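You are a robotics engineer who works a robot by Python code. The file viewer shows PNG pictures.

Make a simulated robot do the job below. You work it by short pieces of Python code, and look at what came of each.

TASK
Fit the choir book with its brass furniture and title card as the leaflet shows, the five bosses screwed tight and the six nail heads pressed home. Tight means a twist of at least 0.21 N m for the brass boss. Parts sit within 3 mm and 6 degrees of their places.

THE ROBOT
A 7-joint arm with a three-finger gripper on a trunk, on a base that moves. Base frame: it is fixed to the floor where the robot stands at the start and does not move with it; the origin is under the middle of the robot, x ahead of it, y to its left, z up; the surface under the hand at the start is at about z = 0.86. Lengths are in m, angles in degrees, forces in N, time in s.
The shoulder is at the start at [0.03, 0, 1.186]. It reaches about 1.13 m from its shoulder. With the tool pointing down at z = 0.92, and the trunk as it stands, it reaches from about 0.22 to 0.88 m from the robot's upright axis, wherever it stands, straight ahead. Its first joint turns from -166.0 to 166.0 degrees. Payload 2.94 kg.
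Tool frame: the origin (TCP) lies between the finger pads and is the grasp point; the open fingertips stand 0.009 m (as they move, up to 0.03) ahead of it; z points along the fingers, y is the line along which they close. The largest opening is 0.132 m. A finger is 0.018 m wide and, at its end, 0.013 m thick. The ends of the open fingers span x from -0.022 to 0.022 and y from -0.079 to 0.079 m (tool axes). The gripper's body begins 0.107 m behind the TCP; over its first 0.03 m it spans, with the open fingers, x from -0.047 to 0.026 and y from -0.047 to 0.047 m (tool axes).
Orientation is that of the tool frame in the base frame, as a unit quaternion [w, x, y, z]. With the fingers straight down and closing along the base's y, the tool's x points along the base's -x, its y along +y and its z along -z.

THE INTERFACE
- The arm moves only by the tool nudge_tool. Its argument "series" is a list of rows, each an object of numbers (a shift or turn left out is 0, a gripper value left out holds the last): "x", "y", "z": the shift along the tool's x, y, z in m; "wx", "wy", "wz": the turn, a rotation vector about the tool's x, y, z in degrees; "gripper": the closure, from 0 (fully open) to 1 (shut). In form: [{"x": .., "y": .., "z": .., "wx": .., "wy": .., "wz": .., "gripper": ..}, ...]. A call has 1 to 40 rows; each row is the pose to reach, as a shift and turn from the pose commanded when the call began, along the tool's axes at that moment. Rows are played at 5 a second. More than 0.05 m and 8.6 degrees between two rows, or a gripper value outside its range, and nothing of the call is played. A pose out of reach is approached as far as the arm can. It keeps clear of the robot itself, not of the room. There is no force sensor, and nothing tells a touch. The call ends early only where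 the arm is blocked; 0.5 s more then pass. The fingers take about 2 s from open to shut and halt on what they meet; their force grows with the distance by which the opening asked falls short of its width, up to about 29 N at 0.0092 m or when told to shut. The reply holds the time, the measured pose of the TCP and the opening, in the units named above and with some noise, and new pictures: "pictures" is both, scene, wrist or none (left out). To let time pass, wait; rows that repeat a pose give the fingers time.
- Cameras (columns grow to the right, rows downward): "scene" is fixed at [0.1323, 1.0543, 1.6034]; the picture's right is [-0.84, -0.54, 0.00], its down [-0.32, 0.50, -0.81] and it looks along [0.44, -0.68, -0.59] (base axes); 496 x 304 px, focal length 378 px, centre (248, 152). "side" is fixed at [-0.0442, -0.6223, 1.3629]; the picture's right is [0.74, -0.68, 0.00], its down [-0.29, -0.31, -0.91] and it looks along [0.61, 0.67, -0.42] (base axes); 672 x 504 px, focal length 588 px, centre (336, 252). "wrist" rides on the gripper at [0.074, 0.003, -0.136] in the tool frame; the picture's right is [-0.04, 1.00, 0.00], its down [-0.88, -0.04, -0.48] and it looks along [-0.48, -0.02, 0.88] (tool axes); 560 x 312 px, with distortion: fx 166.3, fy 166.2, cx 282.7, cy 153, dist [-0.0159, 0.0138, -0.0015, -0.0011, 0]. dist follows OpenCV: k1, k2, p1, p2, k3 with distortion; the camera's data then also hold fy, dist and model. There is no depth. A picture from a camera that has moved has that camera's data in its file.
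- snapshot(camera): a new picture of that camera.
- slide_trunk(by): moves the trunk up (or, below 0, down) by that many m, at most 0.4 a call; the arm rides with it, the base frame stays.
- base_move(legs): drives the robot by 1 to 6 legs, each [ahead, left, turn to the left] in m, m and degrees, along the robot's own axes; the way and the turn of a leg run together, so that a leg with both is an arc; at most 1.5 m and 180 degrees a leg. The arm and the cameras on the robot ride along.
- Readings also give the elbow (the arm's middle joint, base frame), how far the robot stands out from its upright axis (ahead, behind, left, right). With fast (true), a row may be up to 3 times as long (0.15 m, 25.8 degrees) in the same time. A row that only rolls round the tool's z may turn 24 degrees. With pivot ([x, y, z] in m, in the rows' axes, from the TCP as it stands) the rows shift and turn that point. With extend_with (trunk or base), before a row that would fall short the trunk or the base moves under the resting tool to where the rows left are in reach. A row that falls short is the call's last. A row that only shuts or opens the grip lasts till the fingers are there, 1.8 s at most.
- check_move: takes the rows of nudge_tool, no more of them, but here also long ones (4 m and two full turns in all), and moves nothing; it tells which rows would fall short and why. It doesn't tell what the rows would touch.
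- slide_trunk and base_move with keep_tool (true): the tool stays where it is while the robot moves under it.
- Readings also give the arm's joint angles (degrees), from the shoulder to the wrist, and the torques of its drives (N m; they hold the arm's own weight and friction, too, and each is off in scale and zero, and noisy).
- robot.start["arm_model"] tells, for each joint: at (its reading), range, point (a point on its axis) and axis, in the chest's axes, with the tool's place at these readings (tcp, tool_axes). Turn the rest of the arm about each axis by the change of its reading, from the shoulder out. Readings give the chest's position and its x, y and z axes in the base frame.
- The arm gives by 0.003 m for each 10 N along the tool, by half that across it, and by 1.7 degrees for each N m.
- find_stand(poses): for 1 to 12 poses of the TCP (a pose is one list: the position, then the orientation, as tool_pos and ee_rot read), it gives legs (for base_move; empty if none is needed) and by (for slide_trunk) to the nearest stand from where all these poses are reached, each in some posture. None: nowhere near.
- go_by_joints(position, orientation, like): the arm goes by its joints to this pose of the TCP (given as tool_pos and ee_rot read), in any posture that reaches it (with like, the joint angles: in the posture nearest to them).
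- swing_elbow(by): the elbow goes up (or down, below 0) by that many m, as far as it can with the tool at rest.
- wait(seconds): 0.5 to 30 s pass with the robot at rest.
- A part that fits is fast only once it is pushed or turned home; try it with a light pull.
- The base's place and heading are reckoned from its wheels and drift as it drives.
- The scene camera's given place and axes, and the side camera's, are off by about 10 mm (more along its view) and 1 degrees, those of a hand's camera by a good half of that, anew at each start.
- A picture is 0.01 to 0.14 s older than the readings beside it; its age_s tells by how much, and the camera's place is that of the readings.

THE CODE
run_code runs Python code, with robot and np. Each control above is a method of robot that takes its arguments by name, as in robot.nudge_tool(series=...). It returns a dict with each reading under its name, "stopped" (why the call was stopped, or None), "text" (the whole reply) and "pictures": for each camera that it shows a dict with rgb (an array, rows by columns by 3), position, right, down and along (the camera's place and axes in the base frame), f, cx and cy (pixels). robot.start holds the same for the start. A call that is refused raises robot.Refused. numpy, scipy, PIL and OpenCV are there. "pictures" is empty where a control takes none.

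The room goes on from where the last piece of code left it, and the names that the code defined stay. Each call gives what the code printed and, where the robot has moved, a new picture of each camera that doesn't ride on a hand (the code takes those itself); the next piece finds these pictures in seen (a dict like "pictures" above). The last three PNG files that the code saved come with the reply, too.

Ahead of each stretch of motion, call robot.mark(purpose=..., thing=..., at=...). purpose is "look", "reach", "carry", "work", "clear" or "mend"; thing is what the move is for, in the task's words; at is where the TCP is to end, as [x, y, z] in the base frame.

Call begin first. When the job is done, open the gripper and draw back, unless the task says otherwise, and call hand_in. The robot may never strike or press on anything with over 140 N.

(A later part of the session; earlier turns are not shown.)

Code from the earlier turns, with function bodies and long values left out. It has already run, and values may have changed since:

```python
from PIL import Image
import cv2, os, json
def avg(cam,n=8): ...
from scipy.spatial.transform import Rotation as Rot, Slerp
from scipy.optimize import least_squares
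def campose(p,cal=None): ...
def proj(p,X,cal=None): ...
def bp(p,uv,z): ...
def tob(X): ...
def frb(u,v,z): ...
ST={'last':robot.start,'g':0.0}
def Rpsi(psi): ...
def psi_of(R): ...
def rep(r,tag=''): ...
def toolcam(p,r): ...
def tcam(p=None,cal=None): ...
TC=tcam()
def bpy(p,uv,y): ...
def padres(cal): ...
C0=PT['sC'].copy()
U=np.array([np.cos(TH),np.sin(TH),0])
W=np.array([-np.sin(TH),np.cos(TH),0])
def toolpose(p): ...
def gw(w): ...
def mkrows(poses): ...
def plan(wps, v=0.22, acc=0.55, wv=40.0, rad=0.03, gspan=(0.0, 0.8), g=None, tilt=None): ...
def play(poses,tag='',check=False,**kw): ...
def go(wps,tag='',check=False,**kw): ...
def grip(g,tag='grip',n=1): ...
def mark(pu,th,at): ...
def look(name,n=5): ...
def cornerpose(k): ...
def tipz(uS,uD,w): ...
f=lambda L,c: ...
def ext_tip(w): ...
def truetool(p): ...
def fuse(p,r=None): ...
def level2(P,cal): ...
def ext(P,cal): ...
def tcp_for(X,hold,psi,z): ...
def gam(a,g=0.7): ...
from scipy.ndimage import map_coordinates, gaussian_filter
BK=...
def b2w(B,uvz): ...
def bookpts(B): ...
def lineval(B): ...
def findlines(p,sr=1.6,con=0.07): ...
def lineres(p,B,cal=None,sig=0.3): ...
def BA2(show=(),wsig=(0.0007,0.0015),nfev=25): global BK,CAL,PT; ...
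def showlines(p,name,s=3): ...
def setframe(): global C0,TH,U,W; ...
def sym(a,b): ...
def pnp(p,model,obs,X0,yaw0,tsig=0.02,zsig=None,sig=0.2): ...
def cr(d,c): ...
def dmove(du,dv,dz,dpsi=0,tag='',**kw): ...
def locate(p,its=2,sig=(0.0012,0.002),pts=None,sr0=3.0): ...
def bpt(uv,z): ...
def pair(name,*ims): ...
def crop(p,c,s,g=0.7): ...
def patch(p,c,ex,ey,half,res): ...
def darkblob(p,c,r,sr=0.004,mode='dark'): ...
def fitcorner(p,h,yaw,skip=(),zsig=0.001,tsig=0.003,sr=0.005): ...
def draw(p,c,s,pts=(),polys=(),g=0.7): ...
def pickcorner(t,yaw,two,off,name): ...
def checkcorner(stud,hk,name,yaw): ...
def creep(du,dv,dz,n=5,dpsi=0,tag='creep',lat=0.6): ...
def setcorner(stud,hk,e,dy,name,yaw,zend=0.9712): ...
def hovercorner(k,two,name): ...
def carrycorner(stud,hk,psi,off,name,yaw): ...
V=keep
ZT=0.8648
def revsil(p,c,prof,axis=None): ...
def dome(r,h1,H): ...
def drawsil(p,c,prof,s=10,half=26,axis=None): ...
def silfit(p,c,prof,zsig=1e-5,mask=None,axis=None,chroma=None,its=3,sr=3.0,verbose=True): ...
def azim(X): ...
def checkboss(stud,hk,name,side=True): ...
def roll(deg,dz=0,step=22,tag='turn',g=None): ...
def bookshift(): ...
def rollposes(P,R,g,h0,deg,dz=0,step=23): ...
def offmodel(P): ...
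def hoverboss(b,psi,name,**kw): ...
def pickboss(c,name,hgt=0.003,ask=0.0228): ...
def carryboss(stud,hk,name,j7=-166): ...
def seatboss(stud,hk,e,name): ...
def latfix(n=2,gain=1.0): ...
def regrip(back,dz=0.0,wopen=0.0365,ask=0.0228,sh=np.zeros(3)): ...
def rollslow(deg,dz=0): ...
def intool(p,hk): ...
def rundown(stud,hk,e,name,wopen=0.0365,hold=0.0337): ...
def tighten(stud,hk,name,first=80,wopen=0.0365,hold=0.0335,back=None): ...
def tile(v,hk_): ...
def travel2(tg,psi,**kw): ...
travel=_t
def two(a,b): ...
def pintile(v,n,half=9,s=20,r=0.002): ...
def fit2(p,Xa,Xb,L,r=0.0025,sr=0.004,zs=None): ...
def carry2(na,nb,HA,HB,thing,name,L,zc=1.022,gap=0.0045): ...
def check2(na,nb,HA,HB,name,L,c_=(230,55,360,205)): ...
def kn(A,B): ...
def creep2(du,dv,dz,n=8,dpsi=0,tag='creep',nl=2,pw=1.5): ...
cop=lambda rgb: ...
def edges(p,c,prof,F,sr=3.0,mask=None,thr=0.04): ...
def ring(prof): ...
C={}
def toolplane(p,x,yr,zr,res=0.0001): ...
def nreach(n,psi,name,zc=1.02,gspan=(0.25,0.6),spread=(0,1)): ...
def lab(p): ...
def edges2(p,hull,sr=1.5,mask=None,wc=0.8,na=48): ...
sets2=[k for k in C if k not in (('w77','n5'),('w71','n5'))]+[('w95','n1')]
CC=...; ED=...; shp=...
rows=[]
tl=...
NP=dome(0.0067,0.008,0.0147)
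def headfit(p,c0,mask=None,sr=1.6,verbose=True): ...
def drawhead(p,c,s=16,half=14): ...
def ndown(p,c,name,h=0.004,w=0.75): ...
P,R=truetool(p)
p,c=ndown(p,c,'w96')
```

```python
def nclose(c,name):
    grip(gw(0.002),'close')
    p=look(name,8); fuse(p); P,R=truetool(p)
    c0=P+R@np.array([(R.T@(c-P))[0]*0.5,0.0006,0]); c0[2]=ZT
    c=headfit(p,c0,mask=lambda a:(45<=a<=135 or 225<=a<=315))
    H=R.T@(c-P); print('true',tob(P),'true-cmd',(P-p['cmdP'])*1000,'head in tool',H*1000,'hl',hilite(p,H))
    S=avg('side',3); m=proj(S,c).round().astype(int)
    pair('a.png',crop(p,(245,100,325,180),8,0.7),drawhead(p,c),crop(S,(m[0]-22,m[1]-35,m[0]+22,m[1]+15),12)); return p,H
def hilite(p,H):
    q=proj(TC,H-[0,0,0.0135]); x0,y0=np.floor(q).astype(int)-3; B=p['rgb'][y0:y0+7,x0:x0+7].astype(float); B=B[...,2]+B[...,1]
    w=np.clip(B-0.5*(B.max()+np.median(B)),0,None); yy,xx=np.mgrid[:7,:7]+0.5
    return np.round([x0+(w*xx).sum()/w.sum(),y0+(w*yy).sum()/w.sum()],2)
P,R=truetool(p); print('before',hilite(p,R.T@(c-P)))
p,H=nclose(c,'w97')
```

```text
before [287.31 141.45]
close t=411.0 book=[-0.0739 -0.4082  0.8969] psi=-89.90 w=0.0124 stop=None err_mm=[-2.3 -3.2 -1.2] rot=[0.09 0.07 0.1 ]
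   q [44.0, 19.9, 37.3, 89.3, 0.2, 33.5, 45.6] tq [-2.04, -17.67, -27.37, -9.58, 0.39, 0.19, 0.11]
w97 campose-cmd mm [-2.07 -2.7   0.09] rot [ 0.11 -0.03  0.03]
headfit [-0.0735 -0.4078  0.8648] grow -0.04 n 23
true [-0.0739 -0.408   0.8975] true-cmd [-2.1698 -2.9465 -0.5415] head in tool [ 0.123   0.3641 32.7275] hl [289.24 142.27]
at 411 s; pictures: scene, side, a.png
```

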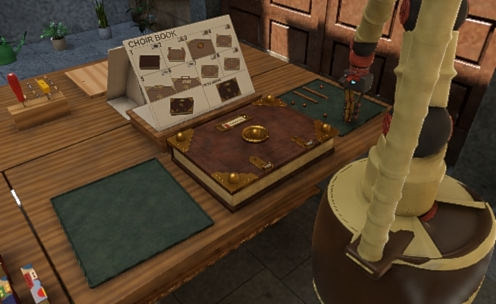

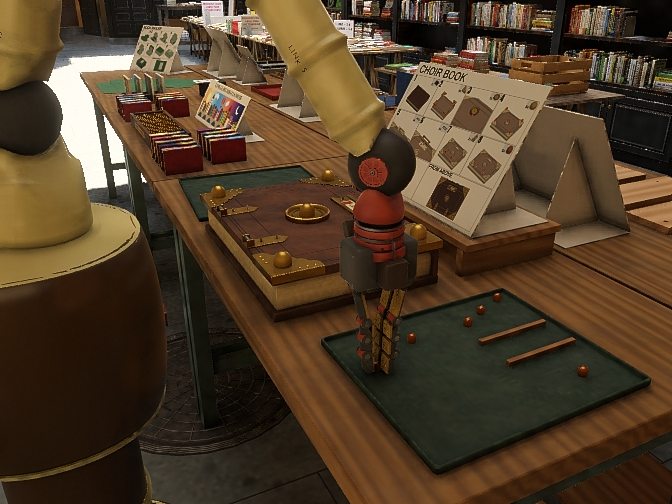

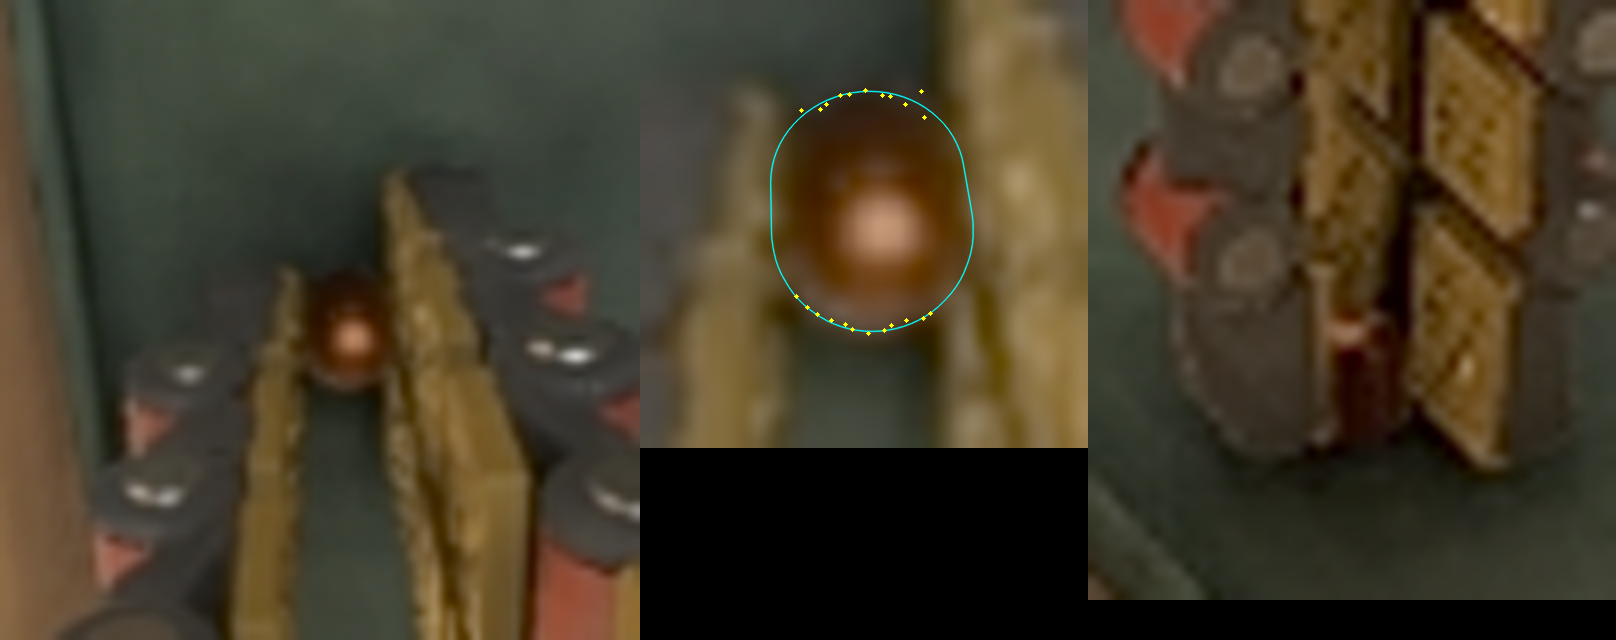

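```python
H=np.array([-0.0002,0.0005,0.0335]); HL0=hilite(p,H)
def ncheck(pin,H,name,contact=False,out='a.png'):
    p=look(name); p['contact']=contact; fuse(p); P,R=locate(p)
    X=P+R@H; e=tob(X)*0; d=X-PT[pin]; e=np.array([d@U,d@W,X[2]-BK['z']])
    print('head-pin mm (u,v,base over cover)',np.round(e*1000,2),'hl shift',np.round(hilite(p,H)-HL0,2),'cmd base z',round((ST['P'][2]-H[2]-BK['z'])*1000,1))
    S=avg('side',4); m=proj(S,PT[pin]).round().astype(int)
    B=PT[pin].copy(); B[2]=BK['z']+0.002; a=np.linspace(0,2*np.pi,30); circ=B+0.0025*np.stack([np.cos(a),np.sin(a),0*a],1)
    im=draw(p,(245,95,335,175),8,[],[circ],0.7); hull=revsil(p,X,NP); cv2.polylines(im,[np.int32(((hull-(245,95))*8-0.5)*16)],True,(0,255,255),1,cv2.LINE_AA,4)
    pair(out,im,crop(S,(m[0]-28,m[1]-32,m[0]+28,m[1]+16),14)); return e
def ncarry(pin,H,psi,name,gap=0.0028,zc=1.022,spread=(0,1)):
    tg=tcp_for(PT[pin],H,psi,BK['z']+BK['hp']+gap+H[2]); tg-=offmodel(tg)
    mark('carry','nail head',tg-[0,0,0.01])
    travel(tg,psi,zc=zc,tag='carry',tail=0.012,nt=6,v=0.22,acc=0.4,rad=0.03,spread=spread)
    return ncheck(pin,H,name)
e=ncarry('pRN',H,-90,'w98')
```

```text
carry t=415.7 book=[-0.1246 -0.0848  0.9895] psi=-89.90 w=0.0124 stop=None err_mm=[-0.5 -1.6  0. ] rot=[0.  0.  0.1]
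   q [10.3, -11.7, 39.8, 120.1, 0.2, 31.7, 79.3] tq [-1.2, -8.68, -21.7, -9.07, 0.48, -0.05, 0.03]
w98 campose-cmd mm [-1.58 -1.83  1.54] rot [-0.    0.04  0.  ]
locate n_u 137 n_v 25 rms 0.13 adj [ 0.4  0.9  0.9  1.5 -0.3  0.5] sd [0.22 0.39 0.24] tcp [-0.125  -0.0839  0.991 ] psi -89.92 true-cmd [-0.6 -0.6  1.5]
head-pin mm (u,v,base over cover) [ 1.14  1.07 14.01] hl shift [-0.12  0.16] cmd base z 12.5
at 416 s; pictures: scene, side, a.png
```

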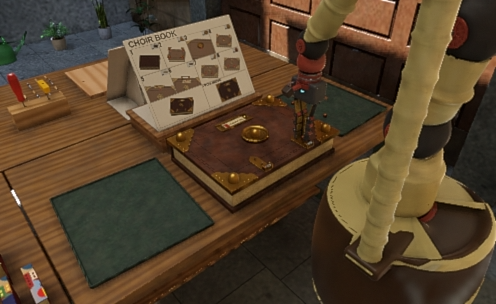

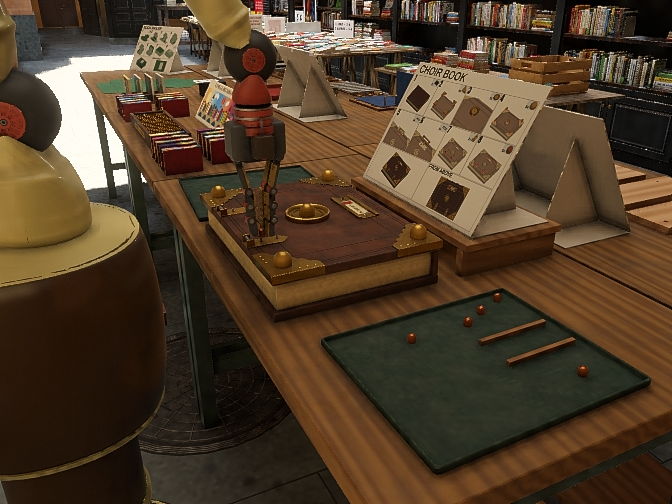

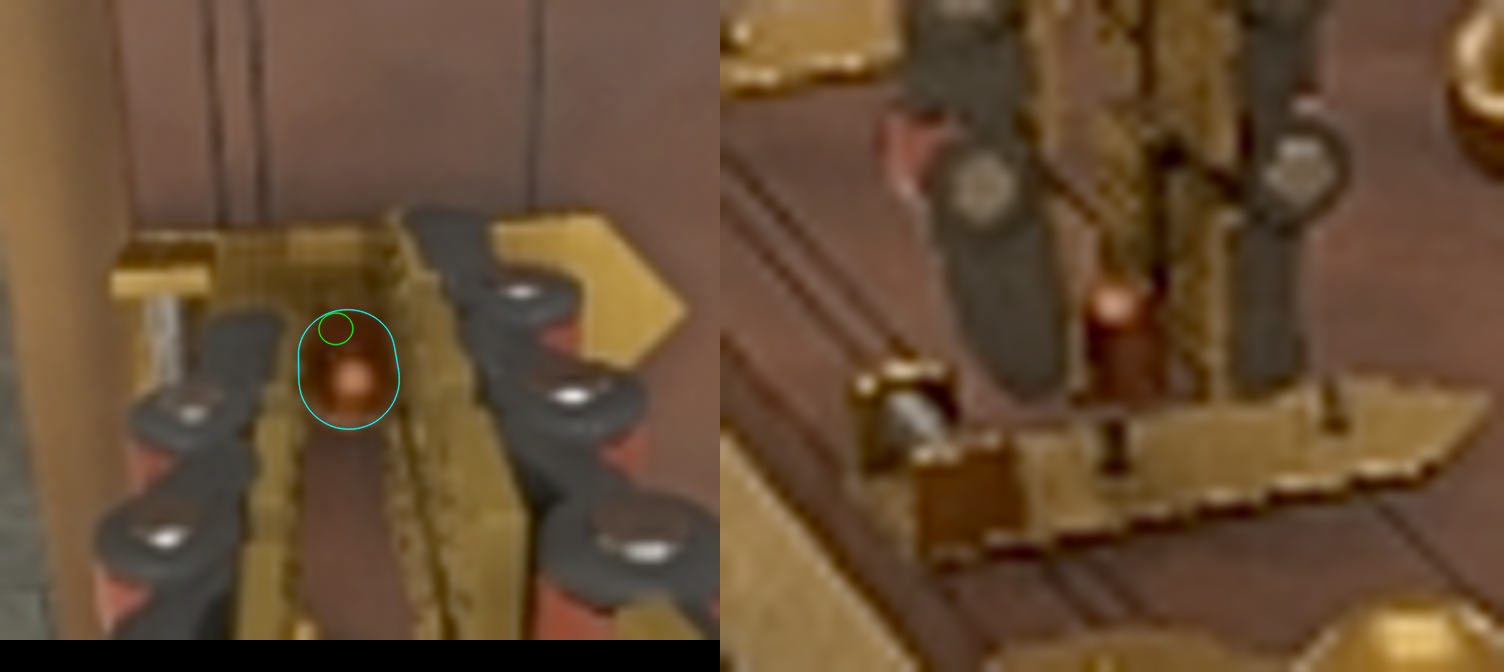

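```python
mark('work','nail head',ST['P']-[0,0,0.012])
creep2(-0.75*e[0],-0.75*e[1],-0.012,n=9,tag='lower')
e=ncheck('pRN',H,'w99',contact=True)
```

```text
lower t=417.8 book=[-0.1265 -0.0848  0.9795] psi=-89.90 w=0.0124 stop=None err_mm=[-1.2 -0.5  2. ] rot=[-0.02 -0.16  0.1 ]
   q [10.5, -10.9, 40.8, 120.0, 0.3, 29.9, 79.0] tq [-0.82, -6.23, -16.83, -5.25, 0.25, 0.38, 0.03]
w99 campose-cmd mm [-2.58 -1.35  2.44] rot [ 0.03 -0.1   0.01]
locate n_u 131 n_v 26 rms 0.12 adj [ 0.6  0.3  1.1  0.7 -1.8 -0.4] sd [0.22 0.38 0.22] tcp [-0.1264 -0.0848  0.9808] psi -89.97 true-cmd [-1.1 -0.5  3.3]
head-pin mm (u,v,base over cover) [-0.1   0.2   3.76] hl shift [-0.08  0.17] cmd base z 0.5
at 418 s; pictures: scene, side, a.png
```

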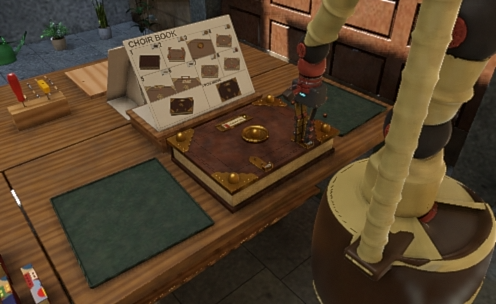

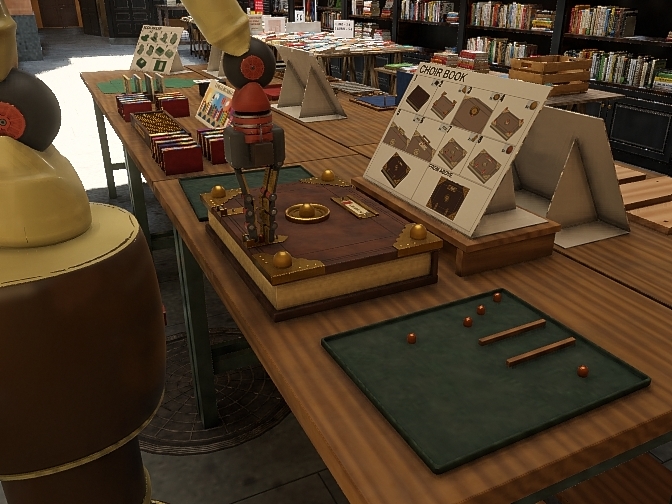

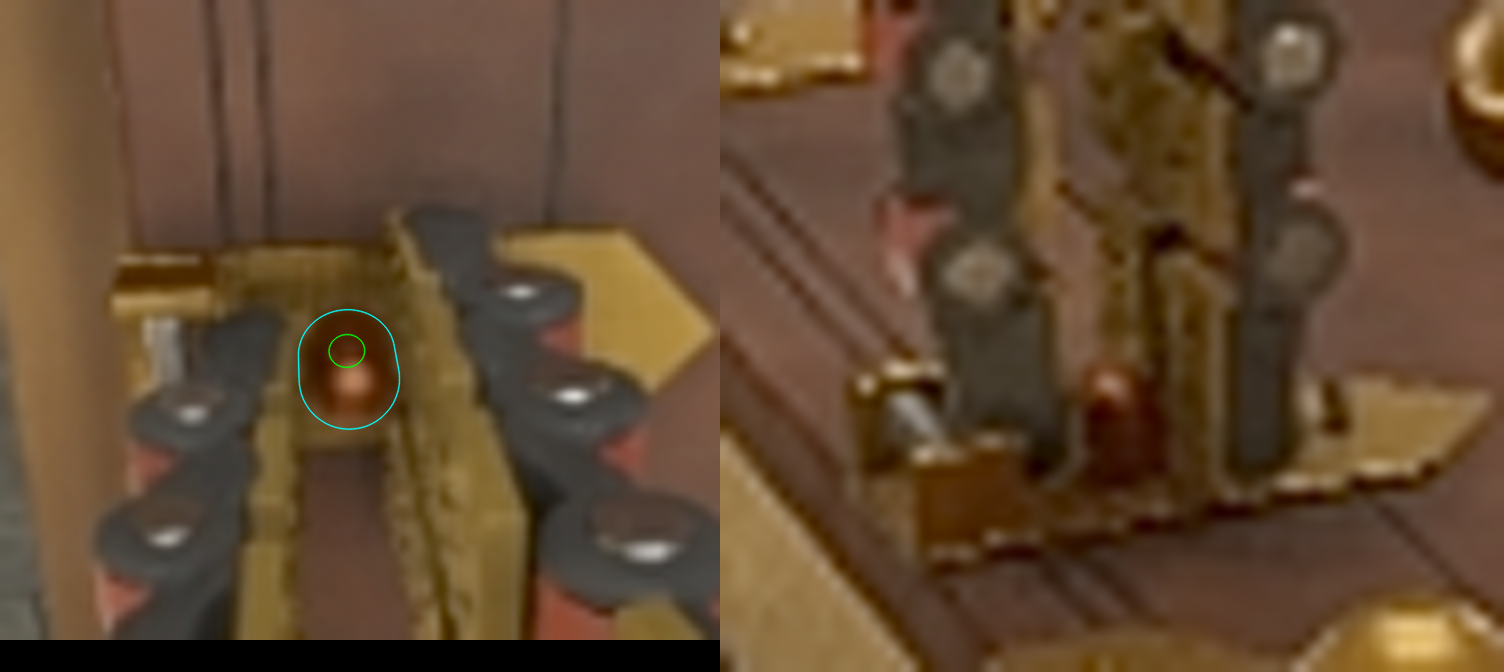

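```python
creep2(0,0,-0.0045,n=4,pw=1,tag='press')
e=ncheck('pRN',H,'w100',contact=True)
```

```text
press t=418.7 book=[-0.1266 -0.0849  0.9794] psi=-90.06 w=0.0124 stop=None err_mm=[-1.3 -0.6  6.4] rot=[ 0.04 -0.25 -0.06]
   q [10.5, -10.8, 40.8, 119.9, 0.4, 29.9, 78.9] tq [-1.49, -4.41, -13.53, -4.26, 0.07, 0.11, 0.11]
w100 campose-cmd mm [-2.08 -1.67  7.68] rot [ 0.02 -0.27  0.  ]
locate n_u 131 n_v 27 rms 0.13 adj [0.9 0.5 0.3 1.  1.  1.1] sd [0.21 0.38 0.22] tcp [-0.1262 -0.0847  0.9802] psi -89.96 true-cmd [-0.8 -0.5  7.2]
head-pin mm (u,v,base over cover) [0.1  0.37 3.23] hl shift [-0.07  0.2 ] cmd base z -4.0
at 419 s; pictures: scene, side, a.png
```

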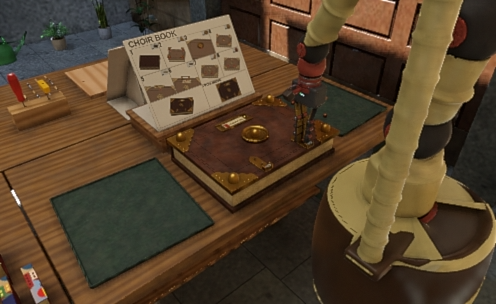

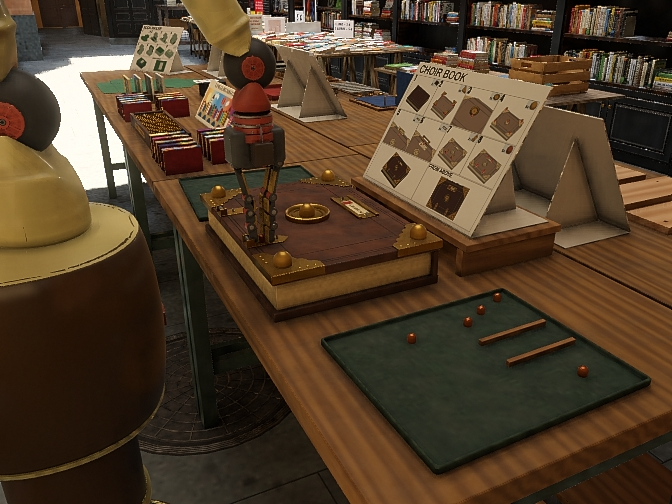

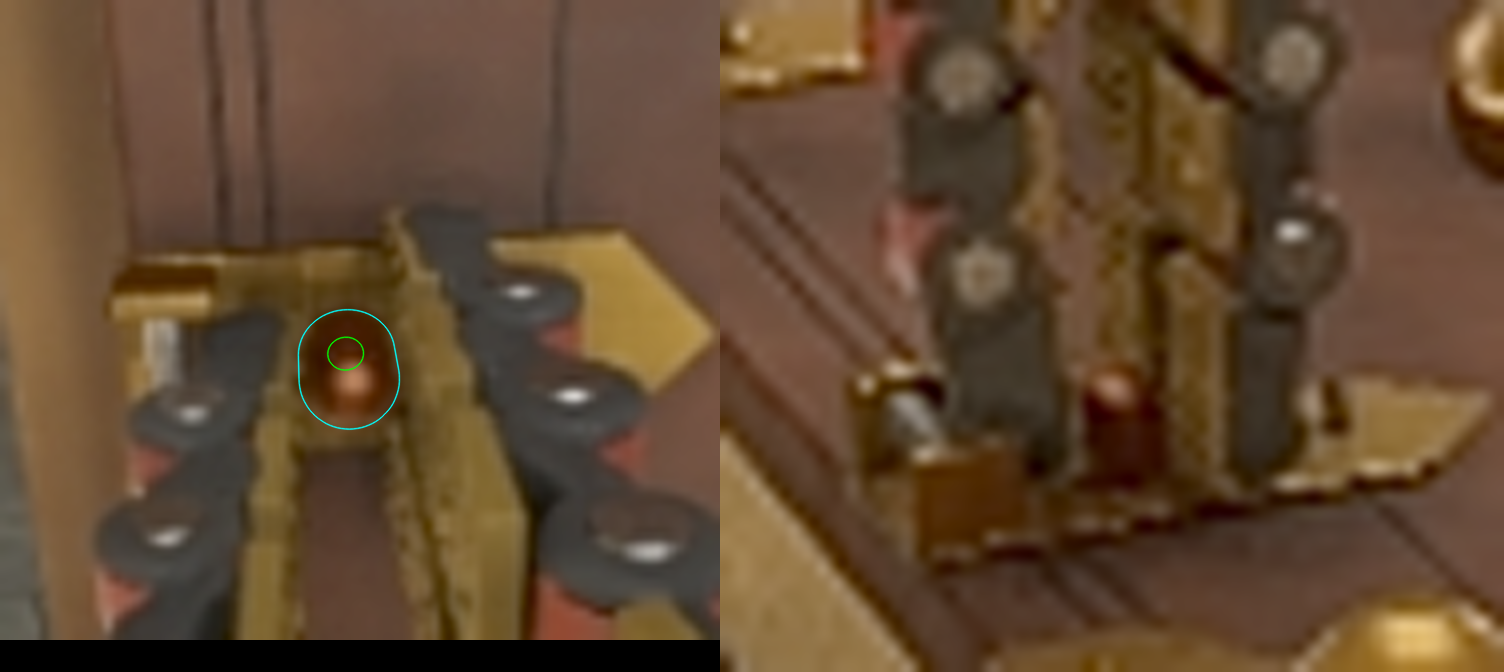

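```python
creep2(0,0,-0.004,n=3,pw=1,tag='press')
e=ncheck('pRN',H,'w101',contact=True)
```

```text
press t=419.7 book=[-0.1264 -0.0852  0.9762] psi=-90.06 w=0.0118 stop=None err_mm=[-1.2 -0.9  7.2] rot=[-0.07  0.09 -0.06]
   q [10.4, -10.3, 41.1, 119.6, 0.2, 29.7, 79.3] tq [-1.35, -4.37, -12.91, -4.15, 0.25, -1.3, 0.14]
w101 campose-cmd mm [-2.19 -1.28  8.62] rot [-0.06  0.04  0.02]
locate n_u 129 n_v 25 rms 0.13 adj [ 0.7  0.7  0.5  1.4 -2.1 -0.5] sd [0.22 0.39 0.22] tcp [-0.1262 -0.0844  0.9773] psi -90.05 true-cmd [-0.8 -0.2  8.3]
head-pin mm (u,v,base over cover) [0.01 0.6  0.29] hl shift [0.1  1.44] cmd base z -8.0
at 420 s; pictures: scene, side, a.png
```

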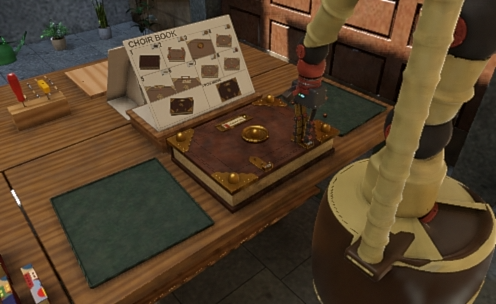

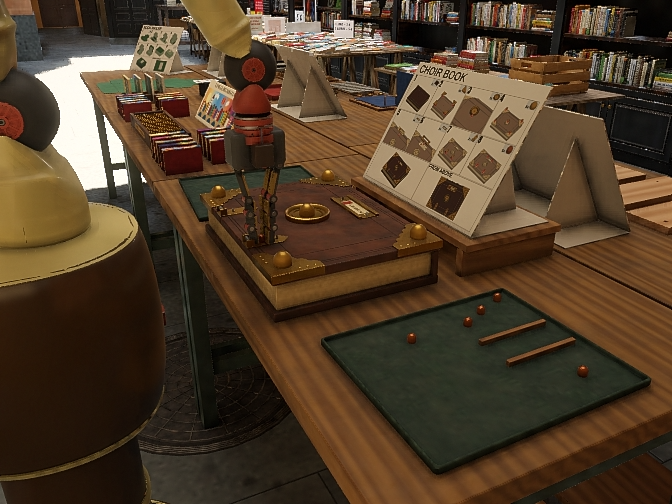

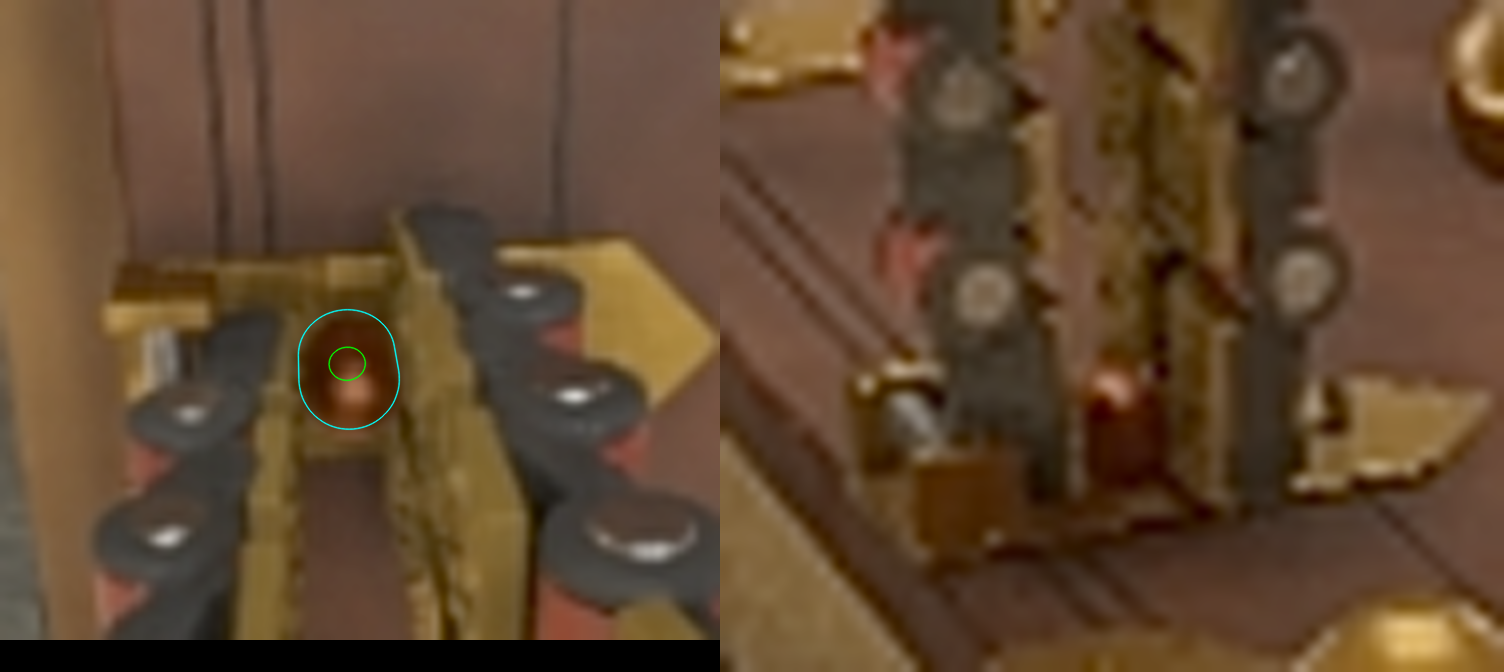

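```python
S0=avg('side',8)
H2=H-[0,0,0.0028]
creep2(0,0,0.0098,n=5,pw=0.8,tag='pull')
e=ncheck('pRN',H2,'w102',contact=True)
S1=avg('side',8); m=proj(S1,PT['pRN']).round().astype(int); c_=(m[0]-14,m[1]-16,m[0]+14,m[1]+10)
pair('b.png',crop(S0,c_,24),crop(S1,c_,24))
```

```text
pull t=420.8 book=[-0.1264 -0.0852  0.9759] psi=-90.06 w=0.0118 stop=None err_mm=[-1.2 -0.9 -2.9] rot=[ 0.09  0.07 -0.06]
   q [10.4, -10.8, 41.0, 120.1, 0.3, 29.5, 79.1] tq [-1.03, -9.44, -21.93, -6.75, -0.01, 1.6, 0.11]
w102 campose-cmd mm [-2.28 -1.31 -1.44] rot [-0.03 -0.    0.03]
locate n_u 129 n_v 25 rms 0.14 adj [ 0.7  0.8  0.2  0.7 -1.5  0.1] sd [0.21 0.38 0.21] tcp [-0.1262 -0.0844  0.9767] psi -90.01 true-cmd [-0.8 -0.2 -2. ]
head-pin mm (u,v,base over cover) [-0.    0.59  2.54] hl shift [0.1  1.54] cmd base z 4.6
at 421 s; pictures: scene, side, a.png, b.png
```

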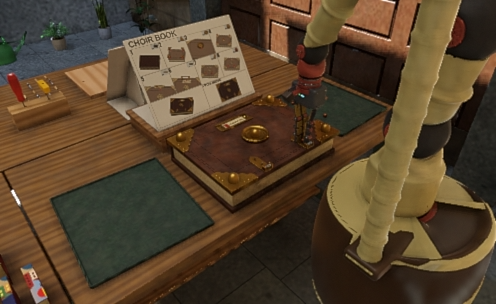

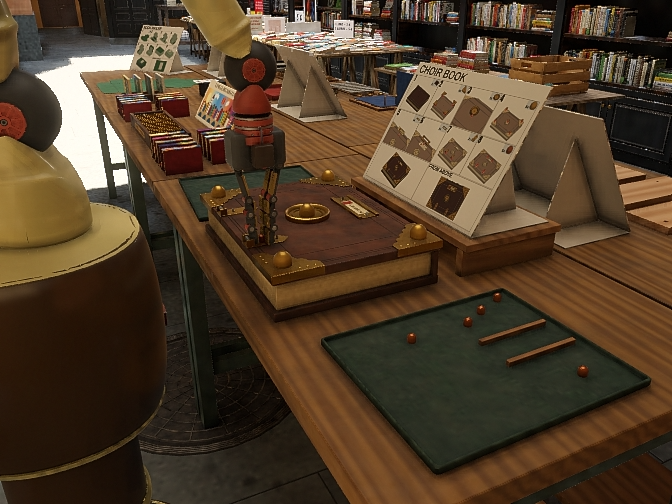

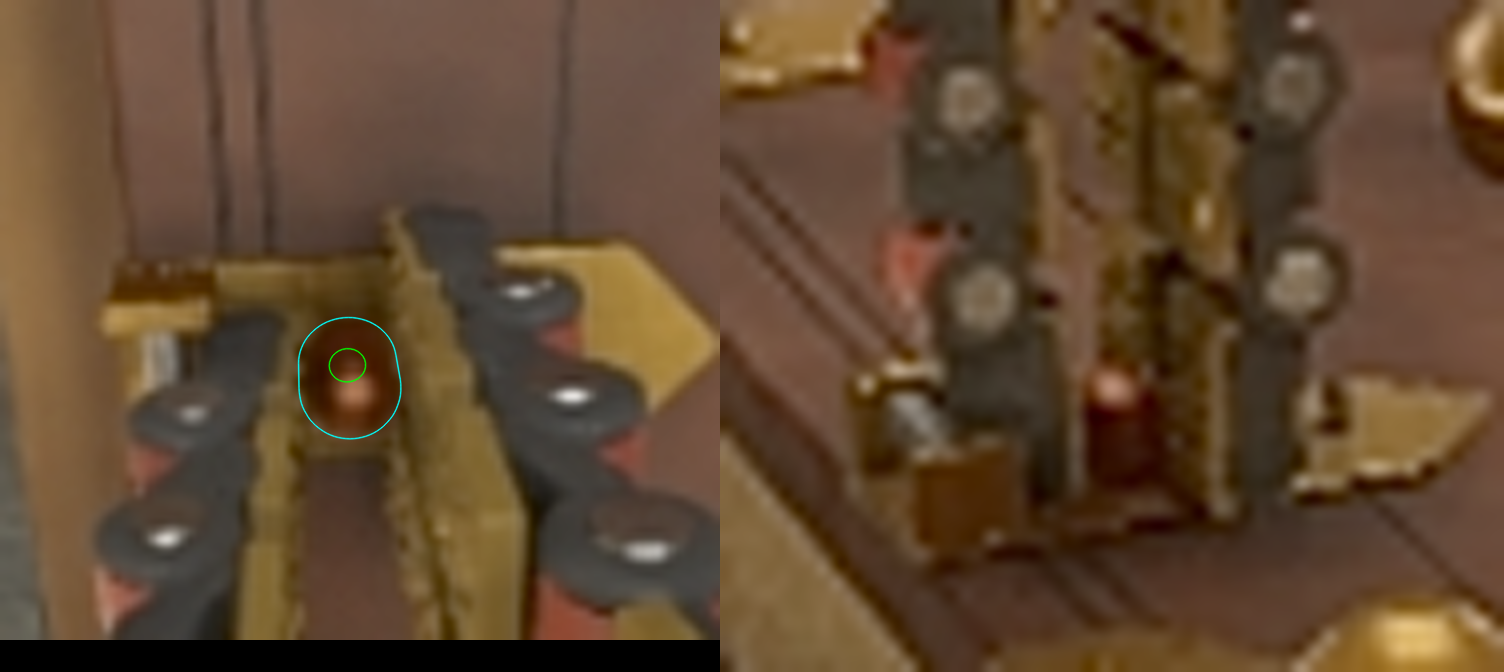

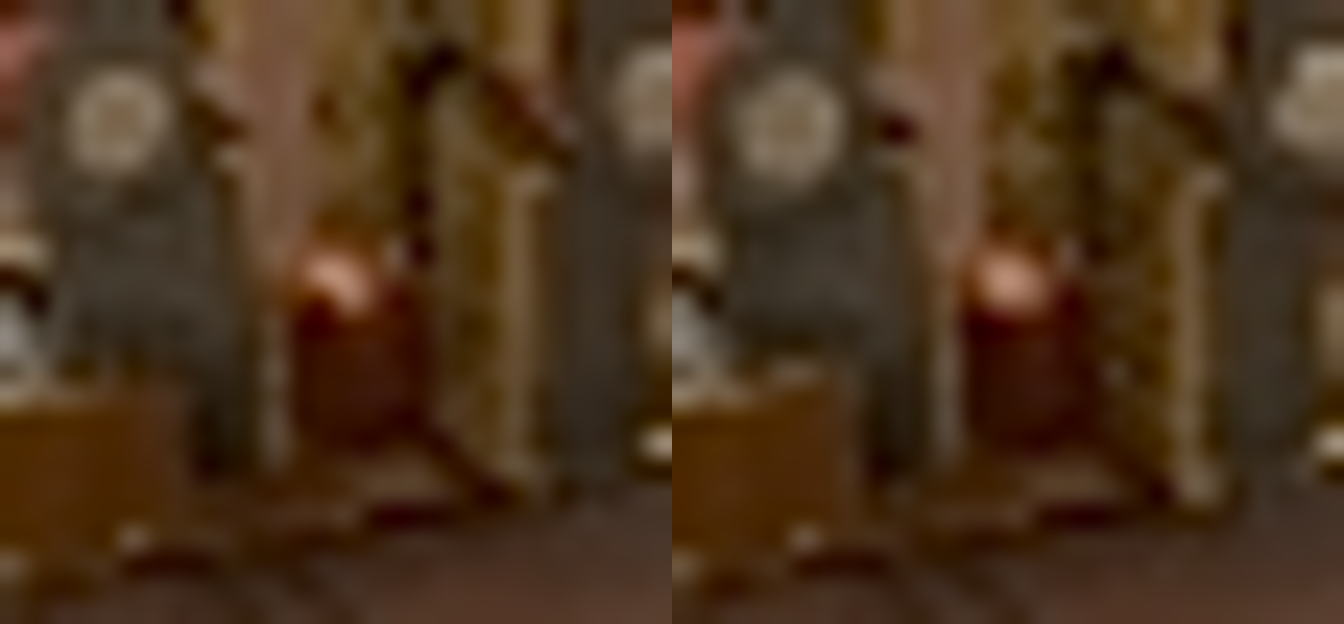

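```python
AM=robot.start['arm_model']; print(type(AM), AM if not isinstance(AM,dict) else {k:(v if k!='joints' else v[0]) for k,v in AM.items()})
```

```text
<class 'dict'> {'at': [-25.24, 3.53, 15.79, 100.55, 0.01, 59.98, 25.24], 'range': [[-164.0, 164.0], [-84.0, 118.0], [-26.0, 95.0], [2.0, 147.0], [-164.0, 164.0], [-115.0, 115.0], [-172.0, 172.0]], 'point': [[0.0265, -0.0024, -0.1768], [0.0258, -0.0028, 0.0012], [0.0375, 0.0026, 0.2244], [0.1392, 0.0504, 0.4221], [0.2616, 0.1081, 0.393], [0.4823, 0.2123, 0.2542], [0.4827, 0.2125, 0.1842]], 'axis': [[0.0035, 0.0023, -1.0], [-0.4264, 0.9045, 0.0006], [-0.4264, 0.9045, 0.0006], [-0.4264, 0.9045, 0.0006], [0.7861, 0.371, -0.4943], [-0.4264, 0.9045, 0.0008], [0.0059, 0.0036, -1.0]], 'slides': [False, False, False, False, False, False, False], 'tcp': [0.4839, 0.2132, -0.0138], 'tool_axes': [[-1.0, 0.0, -0.0059], [0.0, 1.0, 0.0036], [0.0059, 0.0036, -1.0]]}
at 421 s; pictures: none, as the robot has not moved
```

```python
def jac(r):
    q=np.array(r['joint angles']); pts=np.array(AM['point'],float); ax=np.array(AM['axis'],float); tcp=np.array(AM['tcp'],float); z=np.array(AM['tool_axes'][2],float)
    for i in range(7):
        Rm=Rot.from_rotvec(ax[i]/np.linalg.norm(ax[i])*np.radians(q[i]-AM['at'][i])).as_matrix(); o=pts[i].copy()
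        pts[i+1:]=(pts[i+1:]-o)@Rm.T+o; ax[i+1:]=ax[i+1:]@Rm.T; tcp=Rm@(tcp-o)+o; z=Rm@z
    Cx=np.array(r['chest axes']).T; tip=tcp+0.03*z
    return np.array([Cx@np.cross(ax[i],tip-pts[i]) for i in range(7)])
def force(r,r0):
    J=jac(r); dt=np.array(r['joint torques'])-np.array(r0['joint torques']); w=1/np.array([0.4,0.5,0.6,0.5,0.2,0.2,0.2])
    F=np.linalg.lstsq(J*w[:,None],dt*w,rcond=None)[0]   # force of the hand on the world
    return np.round([F@U,F@W,F[2]],1),np.round(dt-J@F,1)
print(np.round(jac(V['w98']['read']),2))
for k in ('w99','w100','w101','w102'): print(k,force(V[k]['read'],V['w98']['read']))
```

```text
[[-0.16 -0.31 -0.  ]
 [-0.2   0.11 -0.35]
 [-0.4   0.21 -0.4 ]
 [-0.55  0.29 -0.25]
 [ 0.07  0.14  0.  ]
 [-0.26  0.14 -0.  ]
 [-0.    0.   -0.  ]]
w99 (array([-2.2, -0.9, -8.2]), array([-0.1, -0.9,  0.7,  0.5, -0. , -0.2, -0. ]))
w100 (array([ -1.2,  -0.4, -15.5]), array([-0.5, -1.4,  1.6,  0.3, -0.3, -0.2,  0.1]))
w101 (array([  2.4,  -0.8, -20.9]), array([-0.3, -2.4,  1.8,  1.5, -0.2, -0.5,  0.1]))
w102 (array([-5.9, -0.6,  6.5]), array([-0.4,  0.1, -0.4,  0.3, -0.2, -0. ,  0.1]))
at 421 s; pictures: none, as the robot has not moved
```

```python
def plateedge(p,u0,u1,v0,sgn,z):
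    # v position of a plate edge running along u
    us=np.linspace(u0,u1,12); vs=v0+np.arange(-0.003,0.00301,0.0001)
    X=np.array([[frb(u,v,z) for v in vs] for u in us]); uv=proj(p,X)-0.5
    Lb=lab(p); G=map_coordinates(Lb[...,0],[uv[...,1],uv[...,0]],order=3).mean(0); D=(G[10:]-G[:-10])*sgn; j=np.argmax(D)
    w=np.clip(D-0.6*D.max(),0,None); return (w*vs[5:-5]).sum()/w.sum()
for k in ('w98','w99','w100','w101','w102'):
    p=V[k]; z=BK['z']+0.002; hl=hilite(p,H if k in ('w98','w99','w100') else H2)
    ve=plateedge(p,-0.098,-0.088,-0.0851+0.0155,-1,z)
    X=bp(p,hl,z); t=campose(p)[1]; b=tob(X); vt=(t-C0)@W if False else tob(t)[1]
    v=(X-frb(0,0,z))@W; vpin=ve-0.0155
    h=(t[2]-z)*(vpin+0.0013-v)/((t-frb(0,0,z))@W-v)
    print(k,'edge',round(ve*1000,2),'hl v',round(v*1000,2),'height',round(h*1000,2))
```

```text
w98 edge -69.68 hl v -93.42 height 20.6
w99 edge -69.52 hl v -89.56 height 12.62
w100 edge -69.55 hl v -89.18 height 11.74
w101 edge -69.48 hl v -89.11 height 11.45
w102 edge -69.62 hl v -88.99 height 10.91
at 421 s; pictures: none, as the robot has not moved
```

```python
def nrelease(du=0.0,dv=0.0,w=0.0165):
    ps=[(ST['P']+du*U+dv*W,ST['R'],gw(w),0)]*3
    return ps
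mark('work','nail head',ST['P']+[0,0,0.011])
P1=ST['P']+0.0013*U
ps=nrelease(0.0013)
for dz,g in ((0.002,0.0165),(0.006,0.0165),(0.011,0.0165),(0.0145,0.0165),(0.0155,0.001),(0.0155,0.001)): ps.append((P1+[0,0,dz],ST['R'],gw(g),0))
play(ps,'over head')
p=look('w103'); fuse(p); P,R=locate(p); print('tcp-pin',(P-PT['pRN'])@U*1000,(P-PT['pRN'])@W*1000,(P[2]-BK['z'])*1000)
S2=avg('side',16); m=proj(S2,PT['pRN']).round().astype(int); c_=(m[0]-20,m[1]-24,m[0]+20,m[1]+12)
pair('a.png',crop(p,(245,95,335,175),8,0.7),crop(S2,c_,20))
```

```text
over head t=423.1 book=[-0.1264 -0.0857  0.9924] psi=-90.06 w=0.0 stop=None err_mm=[-2.6 -1.  -1.9] rot=[-0.07  0.09 -0.06]
   q [10.3, -12.0, 39.6, 120.3, 0.1, 31.9, 79.4] tq [-1.25, -8.81, -21.67, -8.96, 0.43, 0.01, 0.12]
w103 campose-cmd mm [-2.71 -1.13  0.05] rot [-0.04 -0.06  0.01]
locate n_u 139 n_v 27 rms 0.11 adj [ 0.7  1.  -0.1  0.5 -0.9  0.1] sd [0.22 0.37 0.24] tcp [-0.1259 -0.0845  0.9932] psi -90.01 true-cmd [-1.8  0.  -1.1]
tcp-pin -0.25073023625724483 0.6376367549093279 49.72485410443595
at 423 s; pictures: scene, side, a.png
```

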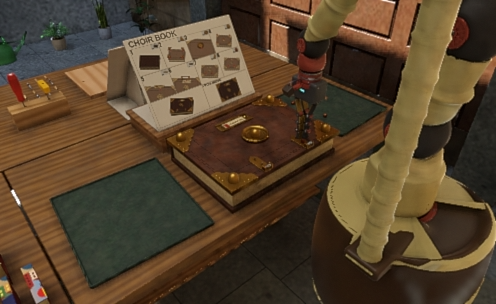

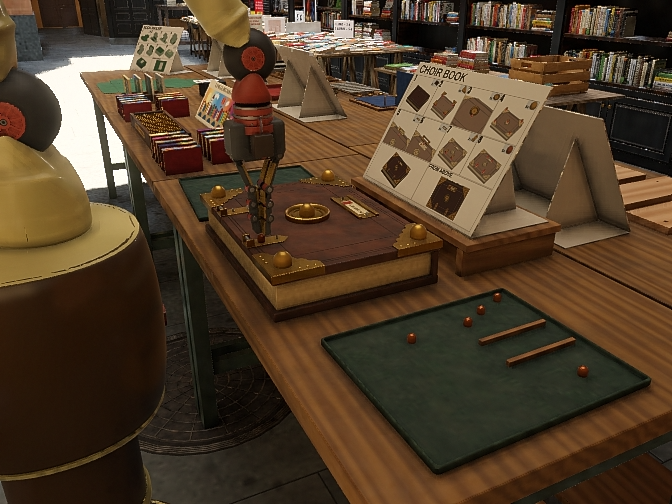

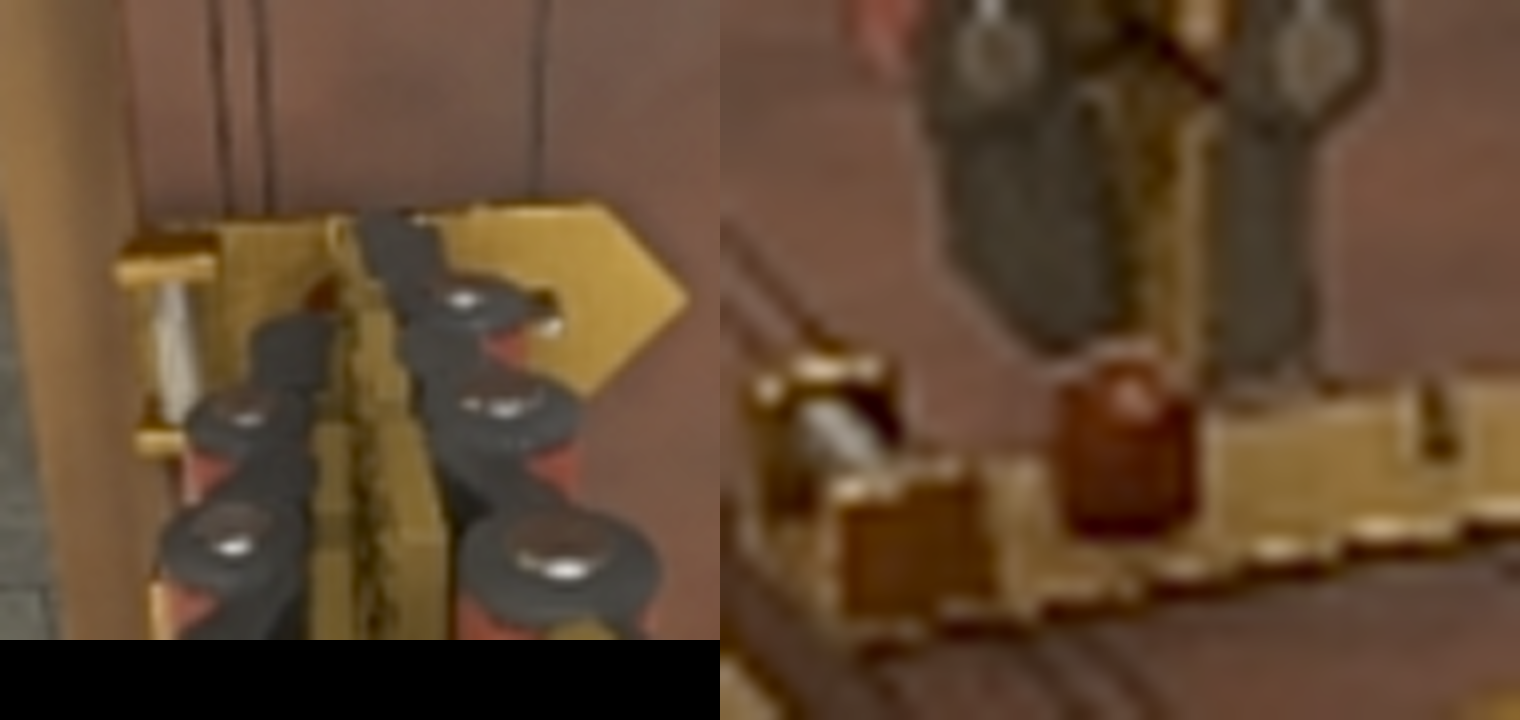

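```python
creep2(0.003,0,-0.017,n=8,pw=0.9,tag='push')
p=look('w104'); p['contact']=True; fuse(p); P,R=locate(p); print('tcp-pin',(P-PT['pRN'])@U*1000,(P-PT['pRN'])@W*1000,(P[2]-BK['z'])*1000, force(p['read'],V['w103']['read']))
S3=avg('side',16)
pair('a.png',crop(S2,c_,20),crop(S3,c_,20))
for S_ in (S2,S3):
    print(np.round(lab(S_)[m[1]-3:m[1]+7,m[0]-1:m[0]+2,0].mean(1),1))
```

```text
push t=425.0 book=[-0.1228 -0.0872  0.9878] psi=-90.06 w=0.0 stop=None err_mm=[-2.5 -2.6 10.5] rot=[-0.07  0.09 -0.06]
   q [10.2, -10.5, 40.0, 119.2, -0.1, 31.4, 79.7] tq [-2.03, -2.86, -10.93, -4.2, 0.58, -2.25, 0.09]
w104 campose-cmd mm [-2.17 -1.6  11.42] rot [-0.07  0.02 -0.  ]
locate n_u 134 n_v 27 rms 0.12 adj [ 0.9  1.  -0.6  0.7 -0.4  0.9] sd [0.22 0.37 0.23] tcp [-0.1222 -0.0853  0.9876] psi -89.98 true-cmd [-1.3 -1.  10.3]
tcp-pin 3.513744170023531 -0.1926924026570099 44.13761481075451 (array([  6.1,   0.6, -28.2]), array([-0.2, -2.7,  2.2,  1.4, -0.1, -0.5, -0. ]))
[ 8.4  8.3  6.5  6.1  4.3  1.9 18.4 20.2 15.6  6.4]
[ 2.2  5.2  5.2  5.8  4.   1.7 16.8 18.1 14.5  6.1]
at 425 s; pictures: scene, side, a.png
```

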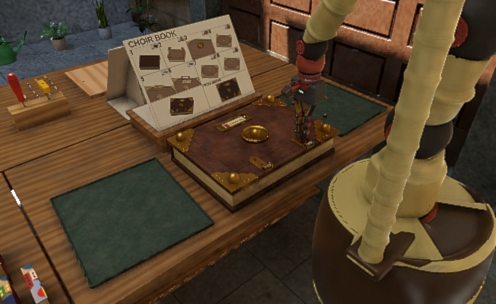

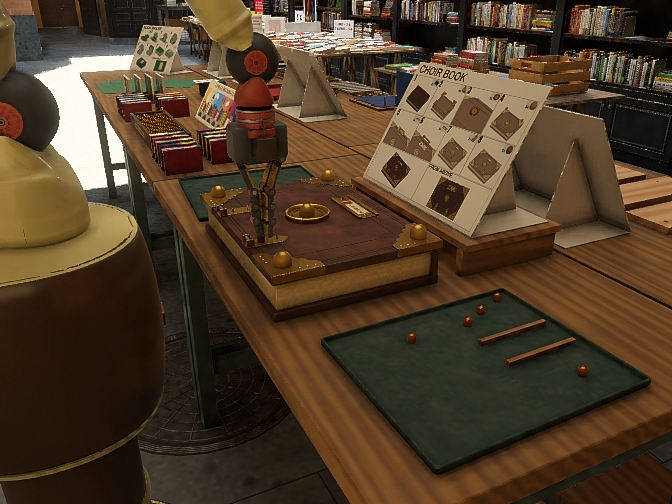

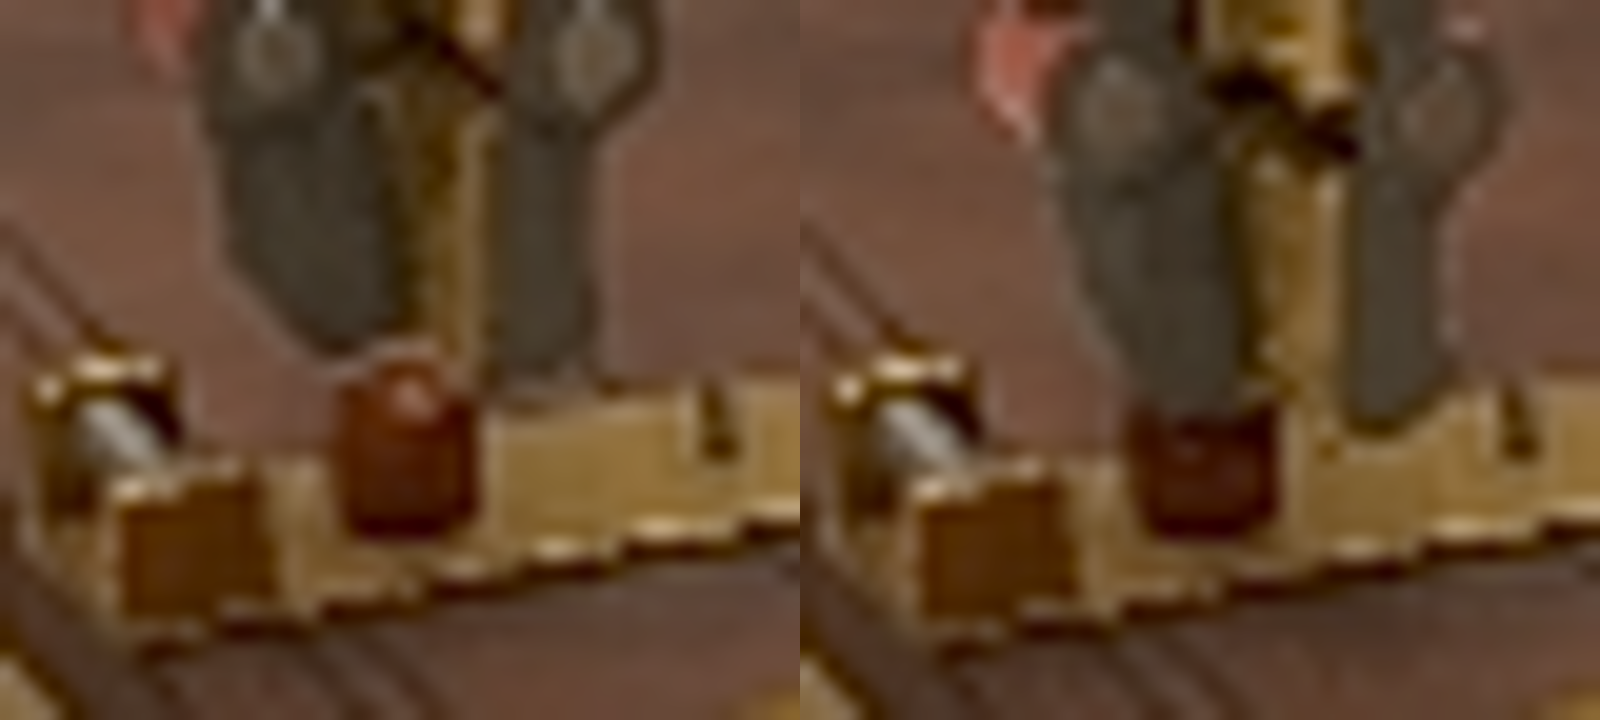

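```python
def nreach(n,psi,name,zc=1.02,gspan=(0.25,0.6),spread=(0,1),w=0.023):
    tg=tcp_for(PT[n],np.array([0,0.0005,0]),psi,0.918); tg-=offmodel(tg)
    mark('reach','nail head',tg-[0,0,0.0195])
    travel(tg,psi,zc=zc,tag='to '+n,tail=0.014,nt=6,g=gw(w),gspan=gspan,rad=0.03,spread=spread)
    p=look(name); fuse(p); c1=silfit(p,PT[n],NP,chroma=cop); c=headfit(p,c1); P,R=truetool(p)
    print('true',tob(P),'true-cmd',(P-p['cmdP'])*1000,'head in tool',R.T@(c-P)*1000,'chroma',R.T@(c1-P)*1000)
    pair('a.png',crop(p,(245,100,325,180),8,0.7),drawhead(p,c)); return p,c
p,c=nreach('n2',-135,'w105')
```

```text
to n2 t=429.7 book=[ 0.0105 -0.3684  0.9167] psi=-134.73 w=0.023 stop=None err_mm=[-2.6 -0.6 -0.6] rot=[ 0.03 -0.11  0.27]
   q [35.7, 23.2, 34.0, 84.1, 0.4, 38.4, 98.7] tq [-1.7, -19.64, -27.92, -10.28, 0.33, -0.01, 0.15]
w105 campose-cmd mm [-1.46 -0.59  1.76] rot [ 0.01 -0.1   0.17]
sil [ 0.0095 -0.3687  0.8648] grow px 0.17 n 48 mad 0.23
headfit [ 0.0106 -0.3677  0.8648] grow 0.24 n 47
true [ 0.0111 -0.3682  0.9179] true-cmd [-2.0303 -0.583   0.5721] head in tool [-0.0903 -0.7573 53.0907] chroma [-1.5016 -0.8259 53.0882]
at 430 s; pictures: scene, side, a.png
```

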